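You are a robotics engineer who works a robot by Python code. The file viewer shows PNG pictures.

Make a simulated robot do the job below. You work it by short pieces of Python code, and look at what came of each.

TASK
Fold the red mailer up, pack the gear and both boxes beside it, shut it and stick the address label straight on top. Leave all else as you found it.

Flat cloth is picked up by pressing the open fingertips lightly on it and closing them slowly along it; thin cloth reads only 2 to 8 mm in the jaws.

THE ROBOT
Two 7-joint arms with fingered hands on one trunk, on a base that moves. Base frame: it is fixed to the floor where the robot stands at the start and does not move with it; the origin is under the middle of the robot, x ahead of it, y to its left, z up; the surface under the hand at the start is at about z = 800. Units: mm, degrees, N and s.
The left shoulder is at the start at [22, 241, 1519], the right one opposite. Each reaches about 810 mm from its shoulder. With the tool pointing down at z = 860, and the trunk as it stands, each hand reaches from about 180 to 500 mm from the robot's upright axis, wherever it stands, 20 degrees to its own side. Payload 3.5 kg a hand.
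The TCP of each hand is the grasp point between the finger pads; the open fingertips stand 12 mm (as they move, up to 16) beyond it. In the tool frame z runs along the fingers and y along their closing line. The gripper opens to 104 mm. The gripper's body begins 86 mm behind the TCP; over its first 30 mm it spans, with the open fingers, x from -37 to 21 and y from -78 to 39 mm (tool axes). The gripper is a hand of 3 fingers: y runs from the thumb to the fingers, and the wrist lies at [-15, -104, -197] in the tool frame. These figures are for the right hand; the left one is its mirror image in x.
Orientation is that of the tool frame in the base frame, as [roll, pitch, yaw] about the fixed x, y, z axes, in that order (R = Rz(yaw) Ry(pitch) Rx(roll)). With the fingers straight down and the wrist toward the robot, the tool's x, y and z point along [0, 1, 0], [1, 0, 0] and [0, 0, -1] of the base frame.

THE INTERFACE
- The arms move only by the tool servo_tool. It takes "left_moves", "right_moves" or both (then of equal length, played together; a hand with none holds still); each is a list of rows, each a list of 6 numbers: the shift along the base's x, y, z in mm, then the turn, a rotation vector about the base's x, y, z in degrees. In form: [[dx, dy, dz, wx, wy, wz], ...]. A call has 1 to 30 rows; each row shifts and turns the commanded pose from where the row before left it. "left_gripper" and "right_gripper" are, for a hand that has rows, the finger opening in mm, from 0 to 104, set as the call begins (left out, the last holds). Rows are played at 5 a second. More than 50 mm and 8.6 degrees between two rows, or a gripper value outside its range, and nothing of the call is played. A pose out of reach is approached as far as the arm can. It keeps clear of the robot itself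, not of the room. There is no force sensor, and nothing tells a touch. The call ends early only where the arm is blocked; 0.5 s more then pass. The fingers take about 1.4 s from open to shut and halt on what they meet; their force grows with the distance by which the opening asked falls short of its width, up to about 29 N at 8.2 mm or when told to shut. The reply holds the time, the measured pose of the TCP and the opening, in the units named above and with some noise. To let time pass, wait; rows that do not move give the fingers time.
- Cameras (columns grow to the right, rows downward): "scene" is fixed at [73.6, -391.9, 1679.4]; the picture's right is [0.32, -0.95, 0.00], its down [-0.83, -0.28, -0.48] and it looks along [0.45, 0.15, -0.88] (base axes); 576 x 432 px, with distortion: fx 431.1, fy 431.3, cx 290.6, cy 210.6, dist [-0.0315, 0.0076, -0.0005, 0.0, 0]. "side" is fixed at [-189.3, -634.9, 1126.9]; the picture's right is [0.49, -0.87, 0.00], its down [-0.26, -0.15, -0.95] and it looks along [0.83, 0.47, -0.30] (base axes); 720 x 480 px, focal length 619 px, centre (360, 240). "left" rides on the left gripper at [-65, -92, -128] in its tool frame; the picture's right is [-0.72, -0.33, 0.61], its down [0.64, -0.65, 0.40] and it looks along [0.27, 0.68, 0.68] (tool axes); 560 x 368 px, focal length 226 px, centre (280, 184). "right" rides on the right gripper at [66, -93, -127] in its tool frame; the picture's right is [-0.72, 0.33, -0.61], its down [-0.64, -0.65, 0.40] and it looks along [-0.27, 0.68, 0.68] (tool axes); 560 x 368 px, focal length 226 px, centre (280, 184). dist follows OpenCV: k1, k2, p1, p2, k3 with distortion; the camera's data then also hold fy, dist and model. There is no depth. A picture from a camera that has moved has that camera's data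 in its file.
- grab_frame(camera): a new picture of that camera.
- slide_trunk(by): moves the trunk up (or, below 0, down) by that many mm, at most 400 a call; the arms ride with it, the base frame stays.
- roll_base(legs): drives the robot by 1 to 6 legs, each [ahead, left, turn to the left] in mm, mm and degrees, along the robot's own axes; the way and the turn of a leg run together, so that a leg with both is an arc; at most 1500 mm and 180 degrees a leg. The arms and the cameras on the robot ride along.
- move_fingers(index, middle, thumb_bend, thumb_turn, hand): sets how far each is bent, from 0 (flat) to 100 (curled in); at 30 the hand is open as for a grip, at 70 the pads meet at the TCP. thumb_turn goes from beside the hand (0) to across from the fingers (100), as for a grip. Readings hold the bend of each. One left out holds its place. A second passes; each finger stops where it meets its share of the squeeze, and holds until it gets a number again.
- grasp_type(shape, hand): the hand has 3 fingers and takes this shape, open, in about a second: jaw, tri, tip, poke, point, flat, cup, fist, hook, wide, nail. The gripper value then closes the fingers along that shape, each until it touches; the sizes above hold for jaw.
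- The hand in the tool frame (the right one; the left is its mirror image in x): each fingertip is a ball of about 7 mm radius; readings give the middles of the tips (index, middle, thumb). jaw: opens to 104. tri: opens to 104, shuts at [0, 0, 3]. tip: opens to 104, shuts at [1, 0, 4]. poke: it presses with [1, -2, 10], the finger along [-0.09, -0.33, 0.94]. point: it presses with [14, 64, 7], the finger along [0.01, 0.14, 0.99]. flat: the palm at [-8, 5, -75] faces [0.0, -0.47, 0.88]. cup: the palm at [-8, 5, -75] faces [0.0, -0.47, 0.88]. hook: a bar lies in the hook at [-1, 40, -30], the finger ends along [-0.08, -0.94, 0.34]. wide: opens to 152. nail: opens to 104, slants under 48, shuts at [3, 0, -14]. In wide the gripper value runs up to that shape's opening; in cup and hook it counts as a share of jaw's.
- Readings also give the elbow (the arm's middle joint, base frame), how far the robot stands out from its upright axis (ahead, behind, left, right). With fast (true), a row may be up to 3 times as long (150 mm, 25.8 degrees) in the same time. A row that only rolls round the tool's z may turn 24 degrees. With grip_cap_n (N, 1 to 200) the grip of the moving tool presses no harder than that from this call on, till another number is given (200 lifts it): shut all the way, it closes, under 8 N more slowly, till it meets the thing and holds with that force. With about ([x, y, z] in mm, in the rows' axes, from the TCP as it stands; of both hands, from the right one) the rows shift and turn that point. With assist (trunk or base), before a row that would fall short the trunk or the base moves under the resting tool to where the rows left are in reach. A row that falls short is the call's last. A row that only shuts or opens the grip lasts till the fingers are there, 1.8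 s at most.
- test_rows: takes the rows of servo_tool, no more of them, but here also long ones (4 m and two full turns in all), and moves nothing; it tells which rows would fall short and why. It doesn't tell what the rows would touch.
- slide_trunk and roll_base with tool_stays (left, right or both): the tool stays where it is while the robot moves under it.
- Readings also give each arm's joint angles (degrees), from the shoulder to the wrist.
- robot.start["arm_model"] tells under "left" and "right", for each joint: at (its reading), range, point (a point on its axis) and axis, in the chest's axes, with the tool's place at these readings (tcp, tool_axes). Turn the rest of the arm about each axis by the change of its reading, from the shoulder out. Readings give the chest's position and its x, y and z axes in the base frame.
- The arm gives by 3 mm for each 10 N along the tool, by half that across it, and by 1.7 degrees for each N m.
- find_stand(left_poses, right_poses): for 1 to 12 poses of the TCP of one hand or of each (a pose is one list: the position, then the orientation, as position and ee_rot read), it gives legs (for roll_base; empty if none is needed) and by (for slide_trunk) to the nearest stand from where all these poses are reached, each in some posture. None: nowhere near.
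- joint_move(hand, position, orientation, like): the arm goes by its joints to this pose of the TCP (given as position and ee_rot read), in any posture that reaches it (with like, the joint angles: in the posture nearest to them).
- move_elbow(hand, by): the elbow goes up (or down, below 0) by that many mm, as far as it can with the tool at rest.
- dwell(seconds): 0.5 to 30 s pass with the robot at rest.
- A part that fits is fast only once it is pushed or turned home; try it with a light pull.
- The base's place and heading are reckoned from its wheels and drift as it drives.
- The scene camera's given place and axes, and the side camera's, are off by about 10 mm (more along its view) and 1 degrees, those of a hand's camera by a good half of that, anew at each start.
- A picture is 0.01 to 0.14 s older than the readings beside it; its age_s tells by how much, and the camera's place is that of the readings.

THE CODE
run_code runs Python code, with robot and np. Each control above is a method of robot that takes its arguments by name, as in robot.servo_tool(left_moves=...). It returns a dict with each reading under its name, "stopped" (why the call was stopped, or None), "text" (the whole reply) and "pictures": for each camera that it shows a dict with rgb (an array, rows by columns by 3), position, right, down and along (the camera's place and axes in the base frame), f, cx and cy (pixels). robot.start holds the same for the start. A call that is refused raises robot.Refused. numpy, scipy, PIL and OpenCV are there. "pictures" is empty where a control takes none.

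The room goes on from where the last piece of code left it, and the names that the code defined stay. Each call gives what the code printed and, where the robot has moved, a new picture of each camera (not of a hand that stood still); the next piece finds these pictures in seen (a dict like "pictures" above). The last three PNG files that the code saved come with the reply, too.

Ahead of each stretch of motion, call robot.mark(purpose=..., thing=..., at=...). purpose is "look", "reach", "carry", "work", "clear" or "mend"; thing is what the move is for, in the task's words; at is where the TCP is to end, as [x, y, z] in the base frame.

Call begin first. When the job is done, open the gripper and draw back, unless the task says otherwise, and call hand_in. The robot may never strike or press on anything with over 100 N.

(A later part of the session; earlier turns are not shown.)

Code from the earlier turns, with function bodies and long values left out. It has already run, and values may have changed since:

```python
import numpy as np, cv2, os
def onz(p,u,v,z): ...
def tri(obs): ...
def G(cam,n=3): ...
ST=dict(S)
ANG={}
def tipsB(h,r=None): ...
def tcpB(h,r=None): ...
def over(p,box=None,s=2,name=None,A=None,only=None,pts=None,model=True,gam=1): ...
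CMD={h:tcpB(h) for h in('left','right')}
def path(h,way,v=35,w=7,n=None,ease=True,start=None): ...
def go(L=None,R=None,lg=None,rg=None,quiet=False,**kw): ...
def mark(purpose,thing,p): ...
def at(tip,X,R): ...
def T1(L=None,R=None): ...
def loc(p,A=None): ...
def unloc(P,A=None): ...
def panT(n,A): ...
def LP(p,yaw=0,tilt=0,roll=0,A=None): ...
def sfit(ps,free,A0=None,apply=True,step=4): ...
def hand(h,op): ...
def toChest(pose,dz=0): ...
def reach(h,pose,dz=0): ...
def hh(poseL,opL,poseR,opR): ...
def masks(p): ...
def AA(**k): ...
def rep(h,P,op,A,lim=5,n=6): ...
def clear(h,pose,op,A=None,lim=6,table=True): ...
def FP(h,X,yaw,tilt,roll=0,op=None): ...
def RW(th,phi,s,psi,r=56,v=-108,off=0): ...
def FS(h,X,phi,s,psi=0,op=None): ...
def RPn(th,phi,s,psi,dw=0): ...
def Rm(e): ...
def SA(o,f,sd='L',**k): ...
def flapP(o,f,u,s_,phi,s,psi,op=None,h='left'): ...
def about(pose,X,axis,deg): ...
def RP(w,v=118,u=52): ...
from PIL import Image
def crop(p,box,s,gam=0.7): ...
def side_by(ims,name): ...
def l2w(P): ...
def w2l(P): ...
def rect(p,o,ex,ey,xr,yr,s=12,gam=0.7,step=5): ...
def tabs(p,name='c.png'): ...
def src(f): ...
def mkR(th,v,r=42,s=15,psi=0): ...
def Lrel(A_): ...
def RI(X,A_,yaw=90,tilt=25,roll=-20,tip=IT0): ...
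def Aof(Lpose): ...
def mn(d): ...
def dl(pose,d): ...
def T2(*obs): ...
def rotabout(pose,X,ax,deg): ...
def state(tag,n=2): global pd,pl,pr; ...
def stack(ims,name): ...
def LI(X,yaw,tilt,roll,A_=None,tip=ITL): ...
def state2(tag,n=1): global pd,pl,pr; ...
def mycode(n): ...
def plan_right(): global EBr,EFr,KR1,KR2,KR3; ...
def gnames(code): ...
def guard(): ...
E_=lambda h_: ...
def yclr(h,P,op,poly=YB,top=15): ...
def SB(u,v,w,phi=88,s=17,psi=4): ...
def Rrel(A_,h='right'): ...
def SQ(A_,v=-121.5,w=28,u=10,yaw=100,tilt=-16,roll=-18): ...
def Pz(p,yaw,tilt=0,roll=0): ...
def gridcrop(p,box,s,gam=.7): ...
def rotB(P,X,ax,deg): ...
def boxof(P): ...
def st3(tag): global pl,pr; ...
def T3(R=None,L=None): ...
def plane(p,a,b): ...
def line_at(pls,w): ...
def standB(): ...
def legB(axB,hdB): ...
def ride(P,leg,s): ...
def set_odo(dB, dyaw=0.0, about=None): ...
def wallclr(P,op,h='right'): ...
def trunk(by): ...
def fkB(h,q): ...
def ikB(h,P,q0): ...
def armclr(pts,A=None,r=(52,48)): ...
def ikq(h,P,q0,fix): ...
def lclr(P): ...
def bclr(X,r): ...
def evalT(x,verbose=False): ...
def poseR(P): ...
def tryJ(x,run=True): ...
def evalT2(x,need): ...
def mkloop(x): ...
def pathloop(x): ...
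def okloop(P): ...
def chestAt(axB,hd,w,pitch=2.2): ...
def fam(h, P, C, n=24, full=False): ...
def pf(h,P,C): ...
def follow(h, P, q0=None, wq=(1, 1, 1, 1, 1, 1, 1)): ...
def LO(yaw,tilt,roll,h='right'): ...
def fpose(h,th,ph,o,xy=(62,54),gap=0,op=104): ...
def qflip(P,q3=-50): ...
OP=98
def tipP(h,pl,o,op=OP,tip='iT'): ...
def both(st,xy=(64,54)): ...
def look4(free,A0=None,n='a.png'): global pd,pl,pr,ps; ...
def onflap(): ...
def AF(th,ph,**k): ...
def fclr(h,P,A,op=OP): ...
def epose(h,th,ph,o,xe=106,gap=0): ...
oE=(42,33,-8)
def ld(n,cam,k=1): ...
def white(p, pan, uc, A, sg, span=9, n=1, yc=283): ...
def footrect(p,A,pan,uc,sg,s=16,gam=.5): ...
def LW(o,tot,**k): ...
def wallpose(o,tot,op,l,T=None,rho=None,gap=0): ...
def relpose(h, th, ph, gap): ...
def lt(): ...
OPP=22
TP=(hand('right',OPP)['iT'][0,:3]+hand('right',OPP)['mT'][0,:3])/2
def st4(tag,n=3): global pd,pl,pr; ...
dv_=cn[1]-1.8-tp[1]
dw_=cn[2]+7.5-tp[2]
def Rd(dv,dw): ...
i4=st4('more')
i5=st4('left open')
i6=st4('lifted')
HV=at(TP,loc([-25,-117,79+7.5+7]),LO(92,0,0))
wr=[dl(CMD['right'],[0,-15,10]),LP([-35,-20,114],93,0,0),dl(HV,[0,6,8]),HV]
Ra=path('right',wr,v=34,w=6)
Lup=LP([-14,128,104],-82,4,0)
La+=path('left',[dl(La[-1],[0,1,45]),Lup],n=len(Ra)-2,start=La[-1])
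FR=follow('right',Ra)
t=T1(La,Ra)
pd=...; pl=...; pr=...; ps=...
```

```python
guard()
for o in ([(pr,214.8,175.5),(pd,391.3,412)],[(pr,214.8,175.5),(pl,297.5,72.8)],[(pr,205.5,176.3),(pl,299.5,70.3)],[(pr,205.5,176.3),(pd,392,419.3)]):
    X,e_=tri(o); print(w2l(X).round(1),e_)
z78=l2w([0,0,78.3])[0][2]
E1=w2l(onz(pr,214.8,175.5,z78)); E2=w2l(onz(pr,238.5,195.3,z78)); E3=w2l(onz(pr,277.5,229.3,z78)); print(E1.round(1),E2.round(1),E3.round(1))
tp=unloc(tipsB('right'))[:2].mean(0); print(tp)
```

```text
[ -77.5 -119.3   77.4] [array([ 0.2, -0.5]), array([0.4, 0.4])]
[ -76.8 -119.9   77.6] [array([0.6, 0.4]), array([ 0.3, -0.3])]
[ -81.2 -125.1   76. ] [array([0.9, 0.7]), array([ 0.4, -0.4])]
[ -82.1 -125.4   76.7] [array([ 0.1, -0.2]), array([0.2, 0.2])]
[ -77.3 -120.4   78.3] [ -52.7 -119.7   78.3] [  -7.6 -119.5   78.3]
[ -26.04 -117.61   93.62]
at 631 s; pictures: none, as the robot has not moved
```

```python
guard()
c0=CMD['right']
def Rd(dv,dw): return dl(c0,[0,dv,dw])
def st5(tag,n=3):
    global pl,pr,pd
    pl=G('left',n+2); pr=G('right',n); pd=G('side',n)
    print(tag,'R',unloc(tipsB('right'))[:2].round(1).tolist(),'errR',(tcpB('right')[0]-CMD['right'][0]).round(1),'white',white(pl,'iR',42,ANG,-1,yc=286),white(pl,'iR',-42,ANG,-1,yc=286),ST['clock'])
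    a=crop(pl,(255,105,325,165),6,.55); b=crop(pd,(380,360,470,425),6,.7); c=crop(pr,(200,160,300,230),5,.6)
    o=Image.new('RGB',(a.width+b.width+c.width,390)); o.paste(a,(0,0)); o.paste(b,(a.width,0)); o.paste(c,(a.width+b.width,0)); return o
i0=st5('before')
mark('work','right side wall of the mailer',Rd(-3,-28)[0])
go(R=[Rd(-.4,-4),Rd(-.6,-8.5),Rd(-1,-12),Rd(-1.5,-15.5),Rd(-2,-19),Rd(-2.4,-22)],quiet=True); i1=st5('press')
stack([i0,i1],'a.png')
```

```text
before R [[-34.9, -118.1, 93.0], [-17.2, -117.1, 94.3]] errR [-0.9 -0.6 -0.1] white (2.93, np.float64(286.5)) (3.18, np.float64(287.6)) 631.2
press R [[-32.2, -116.4, 79.9], [-15.1, -119.5, 82.4]] errR [2.3 3.  8.6] white (1.99, np.float64(294.9)) (1.32, np.float64(287.0)) 632.9
at 633 s; pictures: scene, right, side, a.png
```

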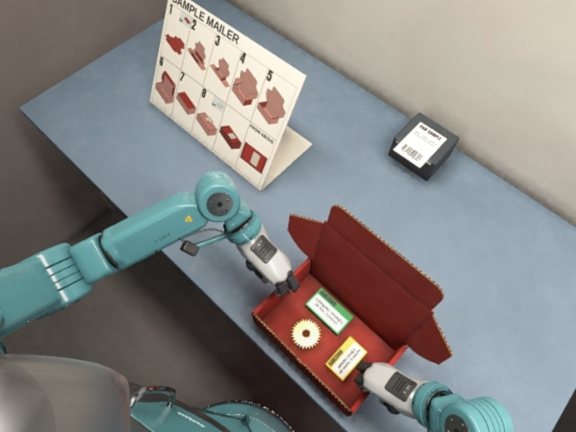

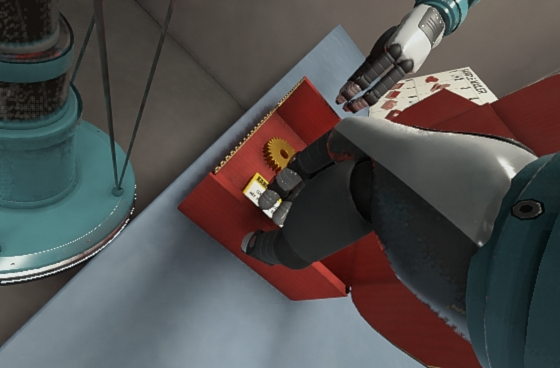

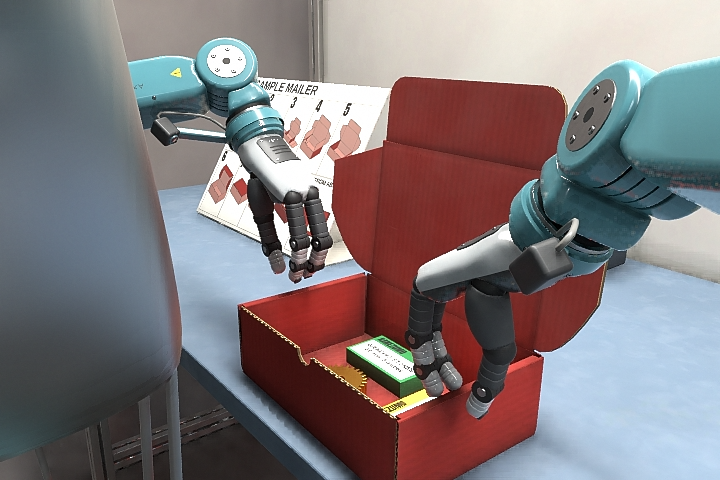

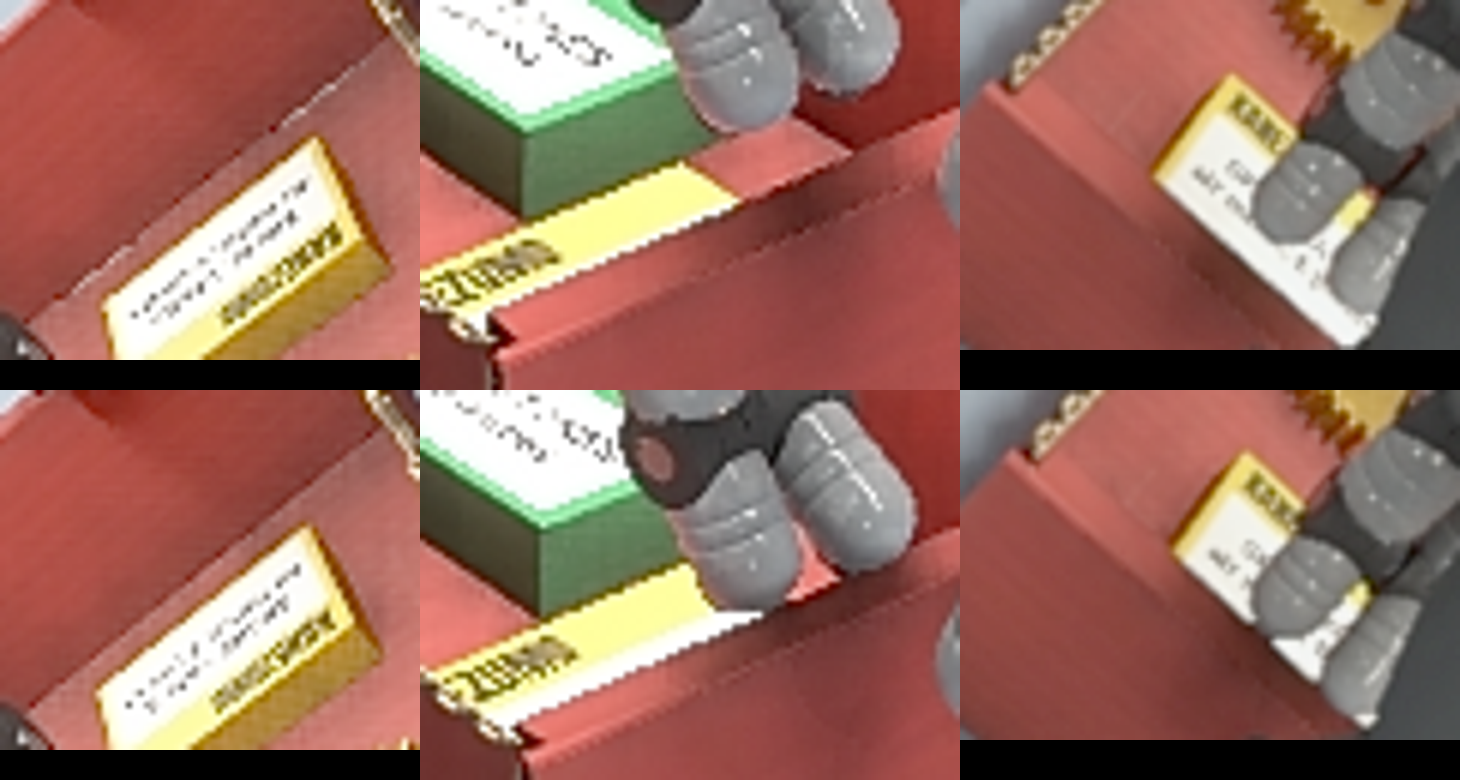

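```python
guard()
go(R=[Rd(-3.6,-24.5),Rd(-4.8,-27)],quiet=True); i2=st5('more')
mark('clear','right side wall of the mailer',Rd(-2,4)[0])
go(R=[Rd(-3.8,-22),Rd(-2.6,-16),Rd(-1.5,-10),Rd(-1.5,-3),Rd(-3,4)],quiet=True); i3=st5('lifted')
stack([i1,i2,i3],'a.png')
```

```text
more R [[-31.4, -117.7, 80.6], [-15.0, -119.9, 83.3]] errR [ 3.1  3.6 13.9] white (1.85, np.float64(294.9)) (1.33, np.float64(287.0)) 634.3
lifted R [[-33.5, -121.4, 97.9], [-16.7, -120.9, 98.4]] errR [-0.  -1.3  0.5] white (19.67, np.float64(294.9)) (1.38, np.float64(293.4)) 635.7
at 636 s; pictures: scene, right, side, a.png
```

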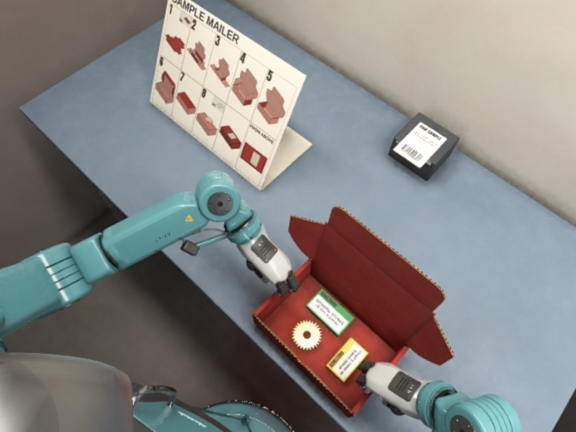

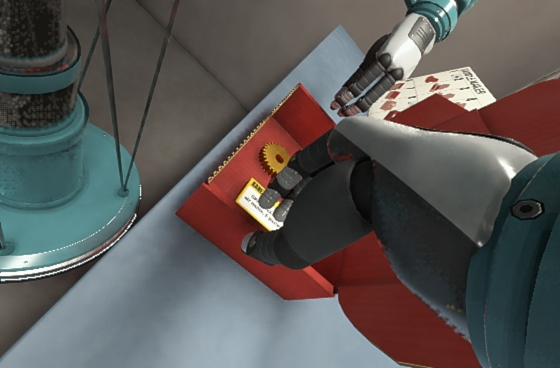

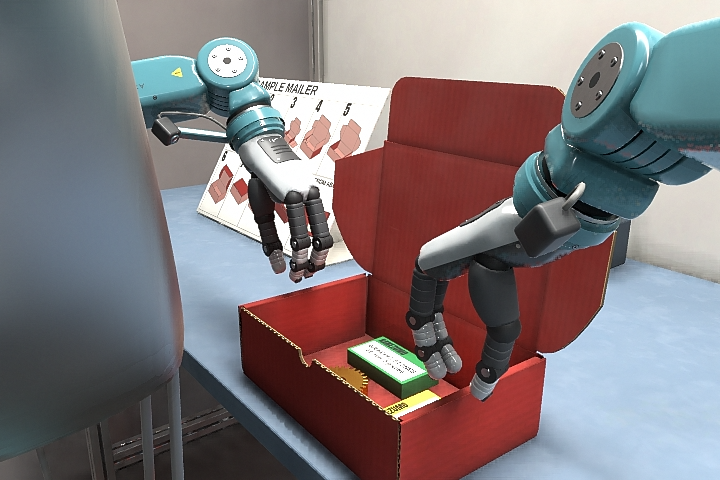

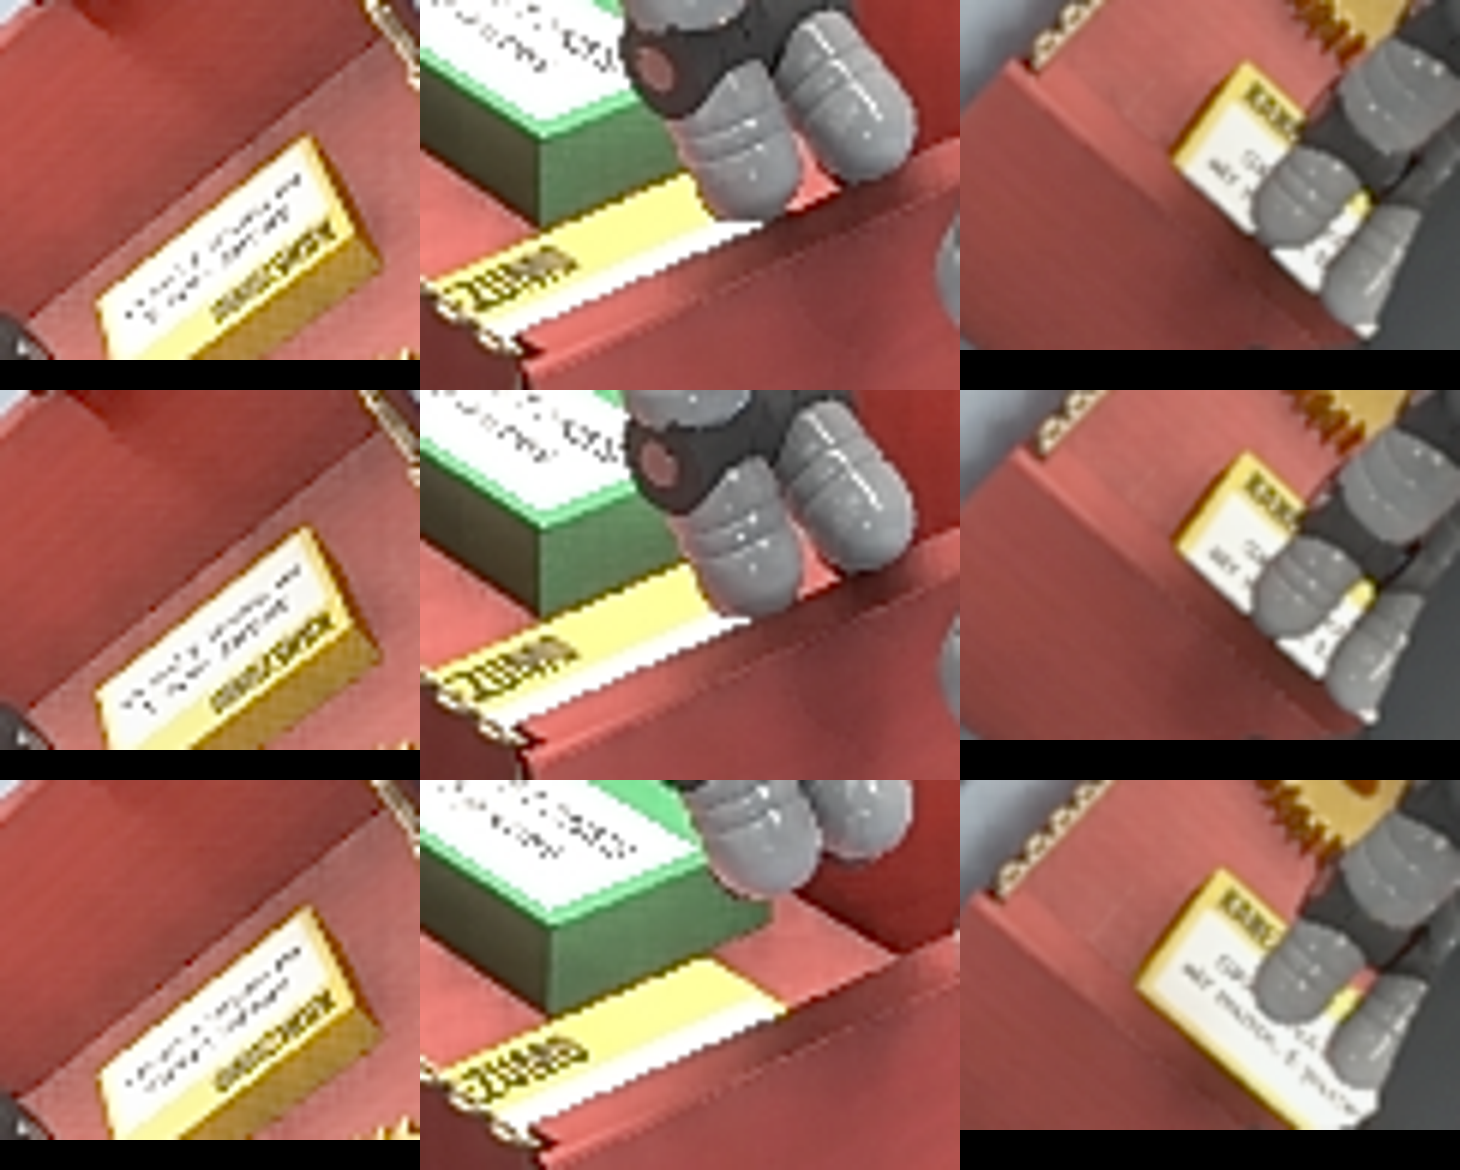

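```python
guard()
ps=G('scene',3); ANG.update(sR=90,iR=90,sL=90,iL=90)
sfit([ps,pd,pl,pr],['du','dv','yaw','lid','dL','dR'],step=3)
th0=ANG['lid']+ANG['B']-90; OPF=60; XY=(84,52)
def fp(h,th,ph,o,gap=0,xy=XY): return fpose(h,th,ph,o,xy,gap=gap,op=OPF)[0]
oS=(55,16,24); oM=(58,22,16); oZ=(62,28,9)
ph0={'left':ANG['dL'],'right':ANG['dR']}; AP={}
for h in('left','right'):
    C0=fp(h,th0,ph0[h],oS,gap=4); t0=unloc(C0[0]+C0[1]@hand(h,OPF)['iT'][0,:3]); s=1 if h=='right' else -1; t0[1]*=s; print(h,t0.round(0))
    AP[h]=[tipP(h,(10,-165,128),(74,10,12),OPF),tipP(h,(t0[0]-24,-201,152),(60,15,22),OPF),tipP(h,(t0[0]+4,-190,t0[2]),oS,OPF),C0]
Ra=path('right',AP['right'],v=24,w=6); La=path('left',AP['left'],v=24,w=6,n=len(Ra))
seq=[(th0,None,oS),(0,32,oS),(2,50,oM),(3,72,oM),(4,88,oZ),(8,97,oZ),(25,97,oZ),(38,96,oZ),(49,95,oZ)]
FS_={h:[fp(h,th,ph0[h] if ph is None else ph,o) for th,ph,o in seq] for h in AP}
FR=follow('right',Ra+FS_['right']); FL=follow('left',La+FS_['left'])
for i,(a,b) in enumerate(zip(La,Ra)): print(i,FR[i][0].round(0),clear('right',b,OPF,lim=8),FL[i][0].round(0),clear('left',a,OPF,lim=8))
for i,(th,ph,o) in enumerate(seq):
    A=AF(th,ph or 19); j=len(Ra)+i
    print(th,ph,FR[j][0].round(0),clear('right',FS_['right'][i],OPF,A,lim=6),FL[j][0].round(0),round(FL[j][1]),round(reach('left',FS_['left'][i])))
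print(T1(La+FS_['left'],Ra+FS_['right']))
```

```text
{'du': -52.6, 'dv': -80.3, 'yaw': -10.8, 'lid': 0.3, 'dL': 21.2, 'dR': 20.4} cost 6439 -> 2840
left [  83. -168.  160.]
right [  84. -169.  160.]
0 [ 34.  51. -61. 108.  78. -51. -42.] {} [  20.   26.  -24.   94. -111.   82.  117.] {}
1 [ 33.  54. -59. 107.  84. -49. -45.] {} [  21.   27.  -22.   91. -108.   83.  116.] {}
2 [ 31.  56. -56. 105.  90. -48. -48.] {} [  23.   27.  -21.   87. -104.   85.  116.] {}
3 [ 30.  57. -54. 102.  97. -48. -51.] {} [  25.   28.  -19.   83. -101.   87.  115.] {}
4 [ 28.  59. -51.  99. 104. -48. -54.] {} [ 27.  28. -17.  77. -99.  89. 115.] {}
5 [ 27.  59. -48.  95. 111. -50. -56.] {} [ 30.  27. -16.  72. -97.  89. 116.] {}
6 [ 26.  59. -45.  91. 116. -51. -58.] {} [ 32.  27. -14.  66. -95.  90. 116.] {}
7 [ 27.  58. -44.  87. 119. -52. -57.] {} [ 35.  26. -14.  61. -95.  89. 117.] {}
8 [ 29.  56. -44.  84. 119. -52. -54.] {} [ 37.  24. -14.  58. -95.  88. 119.] {}
9 [ 30.  55. -44.  85. 118. -50. -52.] {} [ 37.  23. -14.  59. -96.  86. 121.] {}
10 [ 30.  54. -46.  87. 116. -48. -50.] {'iT-dR': 4.0, 'i-dR': 6.0} [ 35.  23. -14.  63. -96.  85. 123.] {'iT-dL': 4.0, 'i-dL': 6.0}
-3.687231041250385 None [ 29.  55. -46.  88. 116. -47. -49.] {'iT-dR': -1.2, 'i-dR': 0.7} [ 34.  23. -14.  65. -96.  85. 124.] 0 521
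0 32 [ 27.  57. -46.  93. 116. -45. -48.] {'iT-dR': -0.0, 'i-dR': 2.3} [ 30.  24. -13.  70. -96.  85. 126.] 0 508
2 50 [ 19.  59. -42. 100. 116. -35. -57.] {'iT-dR': -0.0, 'i-dR': 1.4} [ 22.  25.  -9.  80. -95.  80. 120.] 0 481
3 72 [ 18.  59. -45. 103. 112. -32. -54.] {'iT-dR': -0.0, 'i-dR': 1.0} [ 18.  24. -10.  85. -96.  79. 122.] 0 466
4 88 [ 12.  56. -40. 105. 114. -28. -66.] {'iT-dR': -0.0, 'i-dR': 0.7} [ 14.  22.  -8.  88. -94.  75. 113.] 0 457
8 97 [ 12.  56. -41. 106. 112. -26. -65.] {'iT-dR': -0.0, 'i-dR': 0.4, 'mT-dR': 4.9, 'm-dR': 5.3} [ 12.  22.  -8.  90. -95.  74. 113.] 0 452
25 97 [  7.  54. -40. 105. 114. -25. -70.] {'iT-dR': -0.0, 'i-dR': 0.2, 'mT-dR': 5.1, 'm-dR': 5.3} [  8.  22.  -7.  90. -94.  73. 110.] 0 452
38 96 [  3.  52. -38. 103. 115. -26. -76.] {'iT-dR': 0.0, 'i-dR': 0.1, 'mT-dR': 5.6, 'm-dR': 5.7} [  6.  21.  -7.  88. -94.  72. 106.] 0 459
49 95 [  2.  49. -37. 100. 117. -27. -80.] {'iT-dR': -0.0, 'i-dR': 0.1, 'mT-sR': 3.0, 'mT-oR': 3.5, 'mT-iR': 4.9, 'iT-sR': 5.4, 'iT-iR': 5.8} [  6.  21.  -7.  84. -93.  72. 102.] 0 468
every row is in reach
at 636 s; pictures: scene, side
```

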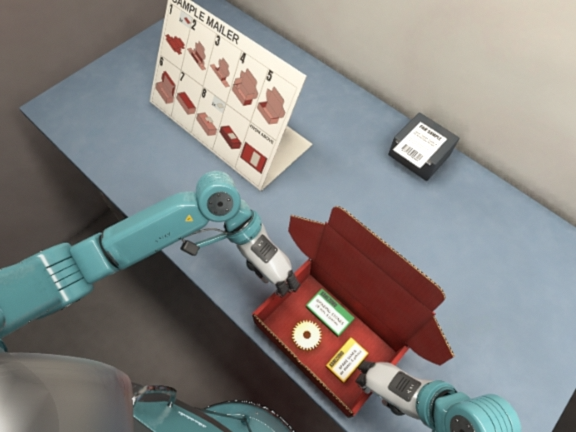

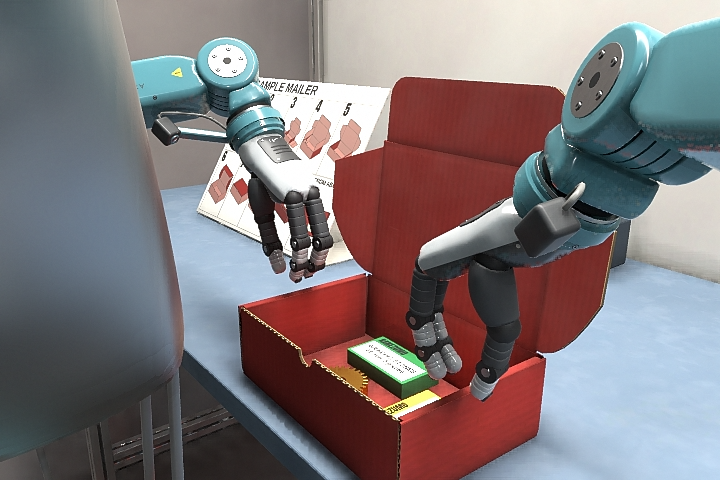

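```python
guard()
seq=[(th0,None,oS,53),(-1,32,oS,52),(0,50,oM,50),(0,72,oM,47.5),(1,88,oZ,46),(3,97,oZ,45)]
FS_={h:[fp(h,th,ph0[h] if ph is None else ph,o,xy=(84,y)) for th,ph,o,y in seq] for h in AP}
Rf=path('right',FS_['right'],v=8,w=4,start=Ra[-1]); Lf_=path('left',FS_['left'],n=len(Rf),start=La[-1]); print(len(Ra),len(Rf))
mark('reach','dust flaps of the mailer',Ra[-1][0])
go(La,Ra,lg=OPF,rg=OPF,quiet=True)
ps=G('scene',2); pd=G('side',2); A_=sfit([ps,pd],['du','dv','yaw','lid','dL','dR'],step=2,apply=False)
if max(abs(A_[k]-ANG[k]) for k in('du','dv','yaw','lid'))<2.5:
    mark('work','dust flaps of the mailer',Rf[-1][0])
    go(Lf_,Rf,quiet=True)
    look4(['du','dv','yaw','lid','dR','dL'],dict(lid=7,dR=97,dL=97)); onflap(); print(ST['right_joint angles'])
else: look4(None); onflap()
```

```text
11 13
{'du': -52.6, 'dv': -80.3, 'yaw': -10.8, 'lid': 0.2, 'dL': 21.3, 'dR': 20.5} cost 975 -> 969
{'du': -98.9, 'dv': -79.2, 'yaw': -10.9, 'lid': 8.4, 'dR': 116.6, 'dL': 99.4} cost 39313 -> 10906
theta 4.4
left index on flap x,y,n 81.2 -4.0 -10.8 local [ 81.1 127.8 156.9] err [ 0.1  1.1 -0.2]
right index on flap x,y,n 80.7 0.8 6.9 local [  80.9 -109.9  156.5] err [-1.1 -0.6 -0. ]
[14.9, 55.7, -42.7, 104.4, 112.9, -27.0, -63.6]
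at 642 s; pictures: scene, right, left, side, a.png, b.png, c.png
```

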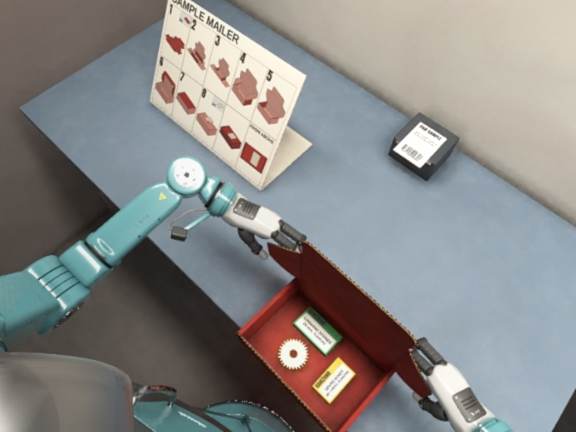

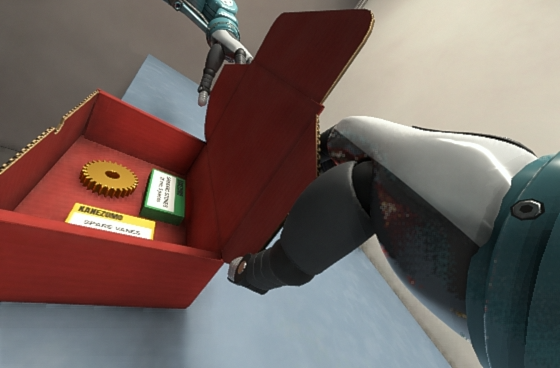

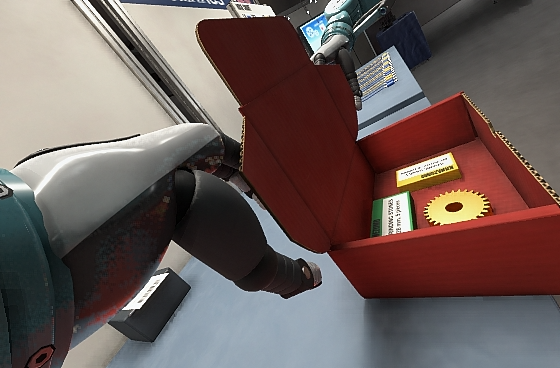

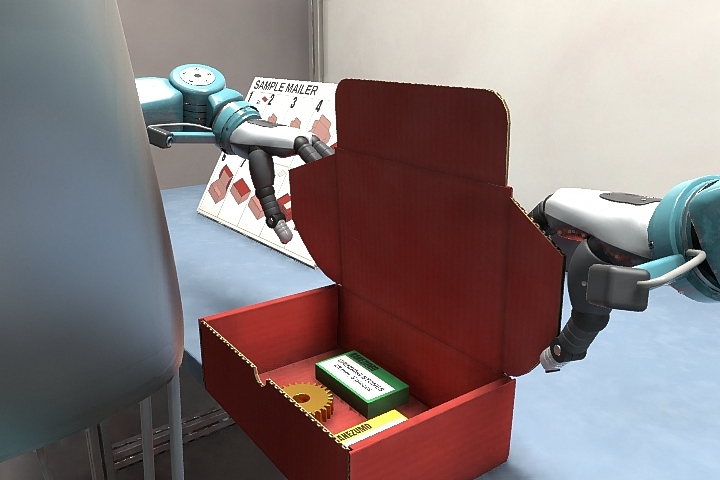

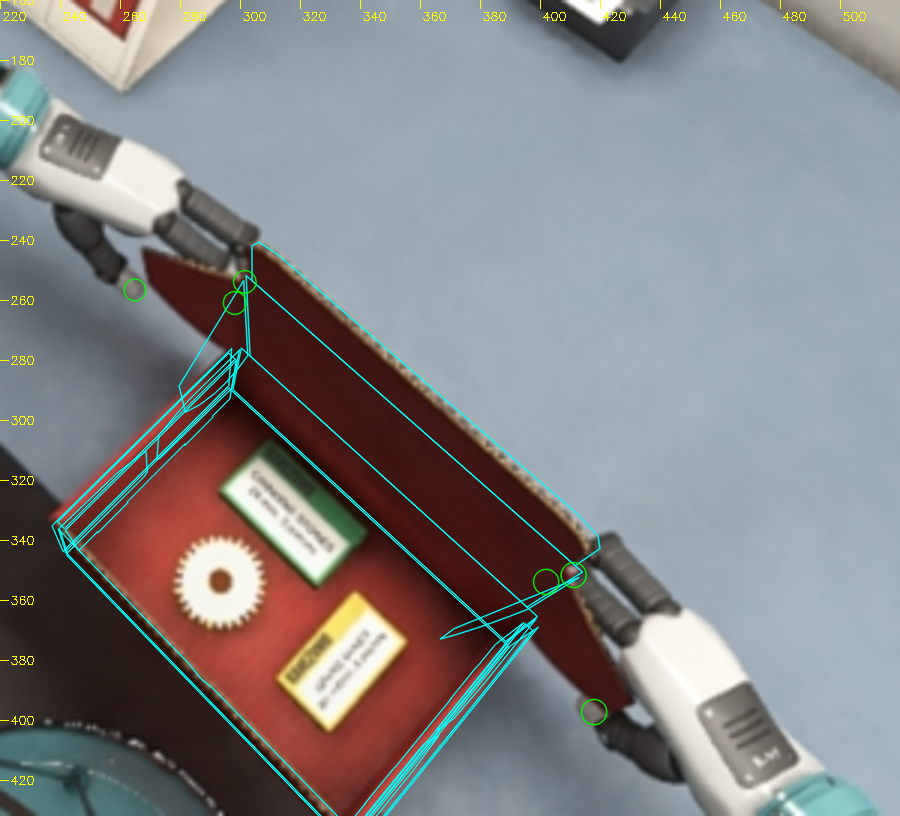

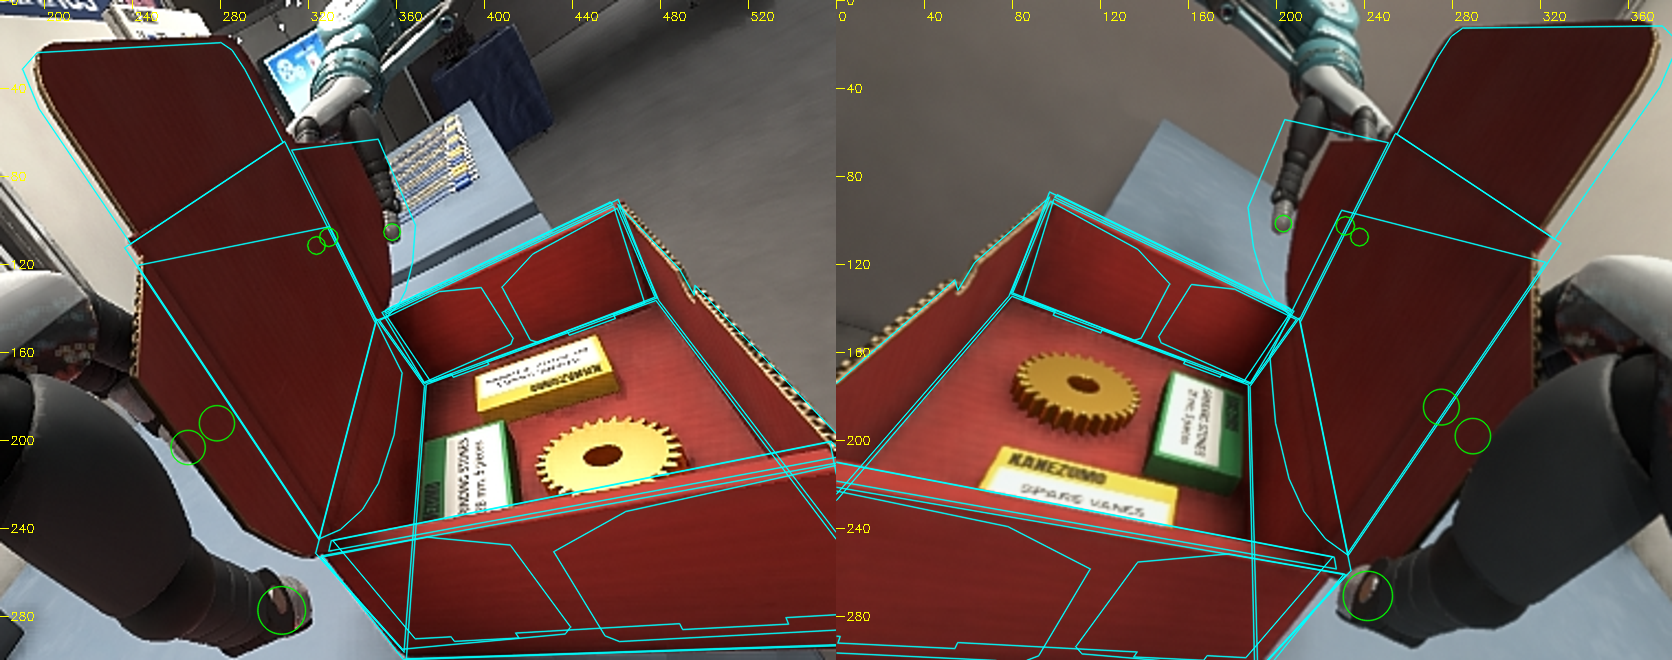

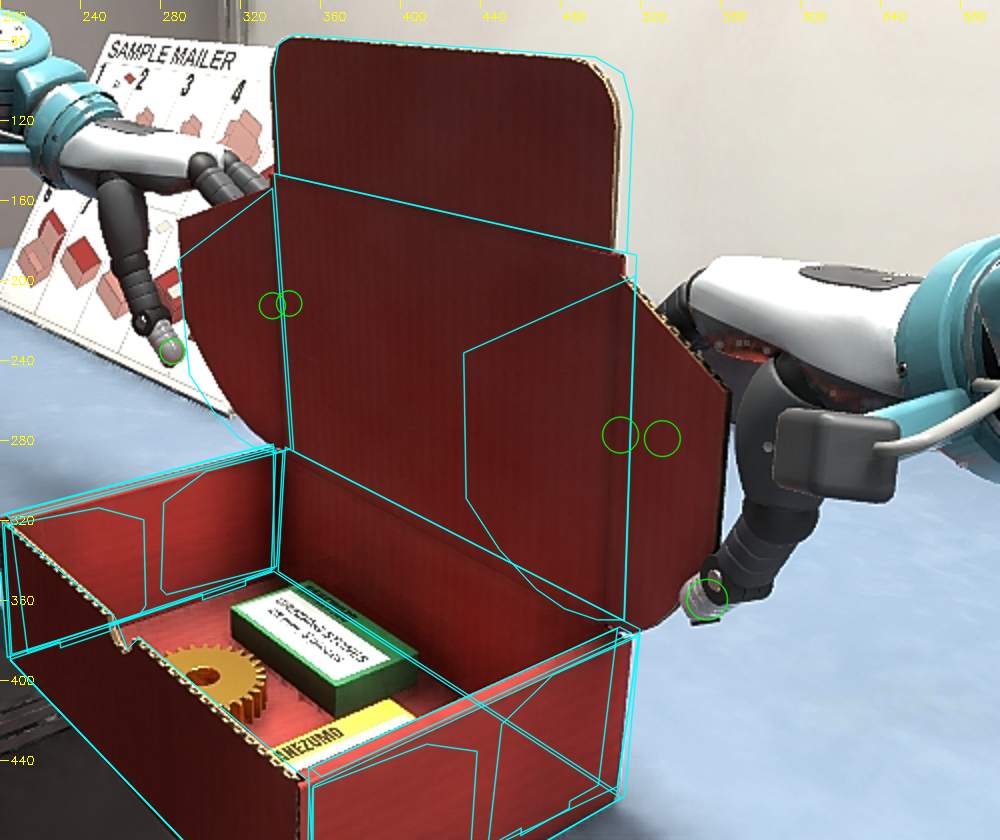

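```python
guard()
ANG.update(du=-97,dv=-73,dR=27,dL=27,lid=9)
sfit([ps,pd,pl,pr],['du','dv','yaw','lid','dL','dR'],step=3); sfit([ps,pd,pl,pr],['du','dv','yaw','lid','dL','dR','tuck','B'],step=2)
onflap()
for c in([-80,126],[-80,-126]):
    X=loc([*c,0]); print('corner',X.round(0),'over edge',round(-146.5+.167*X[1]-X[0]))
th0=ANG['lid']+ANG['B']-90
for o in [(42,33,-8),(52,27,-11),(62,24,-15)]:
    print(o)
    for th,ph in [(1,23),(1,60),(3,97)]:
        P,A,b=epose('right',th,ph,o); PL,_,_=epose('left',th,ph,o)
        R_,t_=panT('dR',A); q=(P[0]+P[1]@hand('right',OP)['iT'][0,:3]-t_)@R_
        print('  ',th,ph,'beta',round(b),'tip',(q-[155,-115.5,0]).round(0),clear('right',P,OP,A,lim=6),round(reach('right',P)),[ (ikq('right',P,[0,55,q3,110,90,-20,-60],{2:q3})[0][4:].round(0).tolist()) for q3 in(-45,-25,-5)])
```

```text
{'du': -101.2, 'dv': -77.8, 'yaw': -11.8, 'lid': 8.9, 'dL': 22.0, 'dR': 19.7} cost 5263 -> 941
{'du': -101.2, 'dv': -77.8, 'yaw': -11.8, 'lid': 8.9, 'dL': 22.0, 'dR': 19.7, 'tuck': -0.9, 'B': 86.0} cost 964 -> 962
left index on flap x,y,n 81.1 10.4 -6.8 local [ 81.6 128.1 156.9] err [ 0.1  1.1 -0.2]
right index on flap x,y,n 80.4 -7.9 -3.3 local [  85.1 -109.5  156.5] err [-1.1 -0.6 -0. ]
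corner [-154.   62.    0.] over edge 18
corner [-205. -185.    0.] over edge 28
(42, 33, -8)
   1 23 beta 70 tip [ 79. -64. -17.] {'i-dR': 0.4} 336 [[109.0, 26.0, -71.0], [116.0, 15.0, -85.0], [55.0, -10.0, -36.0]]
   1 60 beta 70 tip [ 79. -54. -12.] {'i-dR': 0.6, 'iT-dR': 4.9} 319 [[113.0, 29.0, -82.0], [122.0, 16.0, -98.0], [50.0, -13.0, -39.0]]
   3 97 beta 69 tip [ 79. -49.  -8.] {'iT-dR': 0.6, 'i-dR': 0.7} 313 [[120.0, 29.0, -96.0], [139.0, 16.0, -124.0], [50.0, -20.0, -51.0]]
(52, 27, -11)
   1 23 beta 68 tip [ 78. -65. -16.] {'i-dR': 0.4} 334 [[120.0, 16.0, -82.0], [150.0, 8.0, -117.0], [62.0, -17.0, -41.0]]
   1 60 beta 68 tip [ 78. -56. -12.] {'i-dR': 0.6, 'iT-dR': 5.1} 312 [[128.0, 21.0, -95.0], [154.0, 13.0, -127.0], [51.0, -20.0, -37.0]]
   3 97 beta 66 tip [ 78. -50.  -9.] {'i-dR': 0.6, 'iT-dR': 1.4} 303 [[141.0, 24.0, -114.0], [-7.0, -17.0, 25.0], [-133.0, 29.0, 136.0]]
(62, 24, -15)
   1 23 beta 66 tip [ 78. -65. -16.] {'i-dR': 0.4} 342 [[119.0, 6.0, -84.0], [49.0, -5.0, -19.0], [77.0, -23.0, -57.0]]
   1 60 beta 66 tip [ 78. -56. -13.] {'i-dR': 0.6, 'iT-dR': 5.6} 318 [[138.0, 12.0, -107.0], [9.0, -9.0, 16.0], [63.0, -24.0, -50.0]]
   3 97 beta 65 tip [ 78. -50.  -9.] {'i-dR': 0.6, 'iT-dR': 2.0} 307 [[157.0, 17.0, -132.0], [18.0, -16.0, 0.0], [54.0, -33.0, -51.0]]
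at 642 s; pictures: none, as the robot has not moved
```

```python
guard()
def chainposes(h,o,o2):
    W=[tipP(h,(93,-150,158),(60,28,10),OP),tipP(h,(92,-190,160),(52,31,1),OP),epose(h,3,ANG['dR' if h=='right' else 'dL'],o,gap=3.5)[0]]
    S=[epose(h,th,ph,o,gap=g)[0] for th,ph,g in[(3,24,0),(2,40,-.5),(1,60,-.5),(1,80,-.5),(3,97,-.3)]]
    D=[fpose(h,th,ph,oo,(79,48),op=OP)[0] for th,ph,oo in[(12,97,o),(25,97,tuple((np.array(o)+o2)/2)),(38,96,o2),(49,95,o2)]]
    return W,S,D
for o2 in[(42,33,-8),(58,30,8)]:
    print(o2)
    for h in('right','left'):
        W_,S_,D_=chainposes(h,oE,np.array(o2))
        P1=path(h,W_,v=20,w=5); P2=path(h,S_,v=8,start=P1[-1]); P3=path(h,D_,v=8,w=3,start=P2[-1])
        F_=follow(h,P1+P2+P3); print(h,len(P1),len(P2),len(P3),[tuple(int(x) for x in q[[2,4,5]]) for q,e in F_[::3]],round(max(e for q,e in F_),1))
        print('   approach',[round(fclr(h,p,AF(3,21),min(98,60+15*i))[0]) for i,p in enumerate(P1)],[min(clear(h,p,OP,AF(3,21),lim=30).items(),key=lambda kv:kv[1]) for p in P1[:3]])
        for P,(th,ph) in zip(S_[-1:]+D_,[(3,97),(12,97),(25,97),(38,96),(49,95)]):
            if h=='right': print('   ',th,clear(h,P,OP,AF(th,ph),lim=8),round(reach(h,P)))
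```

```text
(42, 33, -8)
right 11 13 12 [(-39, 116, -28), (-30, 124, -29), (-15, 126, -14), (-16, 122, 4), (-19, 121, 10), (-21, 121, 13), (-26, 122, 17), (-31, 124, 21), (-33, 124, 21), (-31, 117, 19), (-27, 107, 14), (-25, 91, 10)] 0.0
   approach [-2, 5, 11, 16, 20, 24, 24, 21, 17, 11, 4] [('i-dR', 2.2), ('iT-dR', 6.8), ('iT-dR', 12.3)]
    3 {'iT-dR': 0.3, 'i-dR': 0.4} 313
    12 {'i-dR': -0.1, 'iT-dR': -0.0} 319
    25 {'i-dR': -0.5, 'iT-dR': 0.0} 330
    38 {'i-dR': -0.8, 'iT-dR': -0.0} 346
    49 {'i-dR': -0.9, 'iT-dR': 0.0, 'iT-sR': 5.1, 'iT-iR': 5.5, 'iT-oR': 7.3} 362
left 11 13 12 [(-8, -93, 75), (-3, -91, 74), (3, -93, 63), (6, -100, 52), (6, -103, 49), (6, -104, 48), (5, -107, 47), (3, -110, 46), (2, -111, 45), (2, -108, 44), (2, -103, 42), (2, -99, 42)] 0.0
   approach [1, 9, 14, 17, 20, 24, 23, 19, 14, 8, 3] [('iT-dL', 4.5), ('iT-dL', 10.9), ('iT-dL', 15.3)]
(58, 30, 8)
right 11 13 16 [(-39, 116, -28), (-30, 124, -29), (-15, 126, -14), (-16, 122, 4), (-19, 121, 10), (-21, 121, 13), (-26, 122, 17), (-31, 124, 21), (-33, 123, 21), (-31, 121, 16), (-28, 123, 4), (-27, 125, -8), (-29, 127, -18), (-28, 128, -21)] 0.0
   approach [-2, 5, 11, 16, 20, 24, 24, 21, 17, 11, 4] [('i-dR', 2.2), ('iT-dR', 6.8), ('iT-dR', 12.3)]
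    3 {'iT-dR': 0.3, 'i-dR': 0.4} 313
    12 {'i-dR': -0.1, 'iT-dR': -0.0} 319
    25 {'iT-dR': -0.0, 'i-dR': 0.4} 344
    38 {'iT-dR': -0.0, 'i-dR': 0.7, 'mT-dR': 6.8, 'm-dR': 7.5} 383
    49 {'iT-dR': 0.0, 'i-dR': 0.7, 'mT-sR': 3.1, 'mT-oR': 3.5, 'iT-sR': 5.1, 'iT-iR': 5.5, 'mT-iR': 5.7, 'mT-dR': 7.2, 'iT-oR': 7.3, 'm-dR': 7.9} 396
left 11 13 16 [(-8, -93, 75), (-3, -91, 74), (3, -93, 63), (6, -100, 52), (6, -103, 49), (6, -104, 48), (5, -107, 47), (3, -110, 46), (2, -111, 45), (2, -106, 47), (2, -100, 54), (0, -94, 62), (-1, -91, 68), (-1, -90, 68)] 0.0
   approach [1, 9, 14, 17, 20, 24, 23, 19, 14, 8, 3] [('iT-dL', 4.5), ('iT-dL', 10.9), ('iT-dL', 15.3)]
at 642 s; pictures: none, as the robot has not moved
```

```python
guard()
o2=np.array((58,30,8))
CH={h:chainposes(h,oE,o2) for h in('left','right')}
Ra=path('right',CH['right'][0],v=20,w=5); La=path('left',CH['left'][0],n=len(Ra),v=20,w=5)
t=T1(La,Ra); print(t)
if 'every row' in t:
    mark('mend','dust flaps of the mailer',Ra[-1][0])
    go(La,Ra,lg=OP,rg=OP)
    look4(['du','dv','yaw','lid','dR','dL'],dict(lid=7)); print([(h,fclr(h,tcpB(h),ANG)) for h in CH])
```

```text
every row is in reach
left tcp [-15.83 130.47 124.6 ] ytr [-53.67  32.94   7.99] err [ 0.07 -0.59 -2.69] 0.1 open 97.3 q [-12.0, 17.0, 6.4, 107.7, -102.2, 49.1, 106.6]
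   tips [[9.3, 87.1, 151.3], [22.5, 98.3, 152.5], [-42.7, 167.0, 92.0]] tool [[-6.1, 56.3, 3.9], [11.3, 56.0, 4.6], [-0.4, -55.8, 2.7]] [32.0, 32.0, 33.0, 98.0]
right tcp [-104.92 -306.78  127.  ] ytr [30.4  32.74 -8.09] err [-0.88 -2.1  -0.42] 0.29 open 95.6 q [-27.6, 54.1, -18.1, 120.7, 122.9, 9.4, -94.1]
   tips [[-64.9, -277.0, 153.3], [-57.4, -291.9, 155.1], [-145.3, -331.7, 93.9]] tool [[6.0, 55.9, 3.9], [-10.7, 56.0, 4.2], [-0.8, -57.8, 2.3]] [32.0, 33.0, 34.0, 98.0]
chest [-416.48  -43.04  529.6 ] pitch 2.8 t 644.4
{'du': -101.9, 'dv': -77.4, 'yaw': -11.0, 'lid': 4.3, 'dR': 21.4, 'dL': 22.0} cost 2453 -> 1022
theta 0.3
[('left', (np.float64(1.4632104517080151), 'i', np.int64(9))), ('right', (np.float64(5.628159196846333), 'i', np.int64(10)))]
at 644 s; pictures: scene, right, left, side, a.png, b.png, c.png
```

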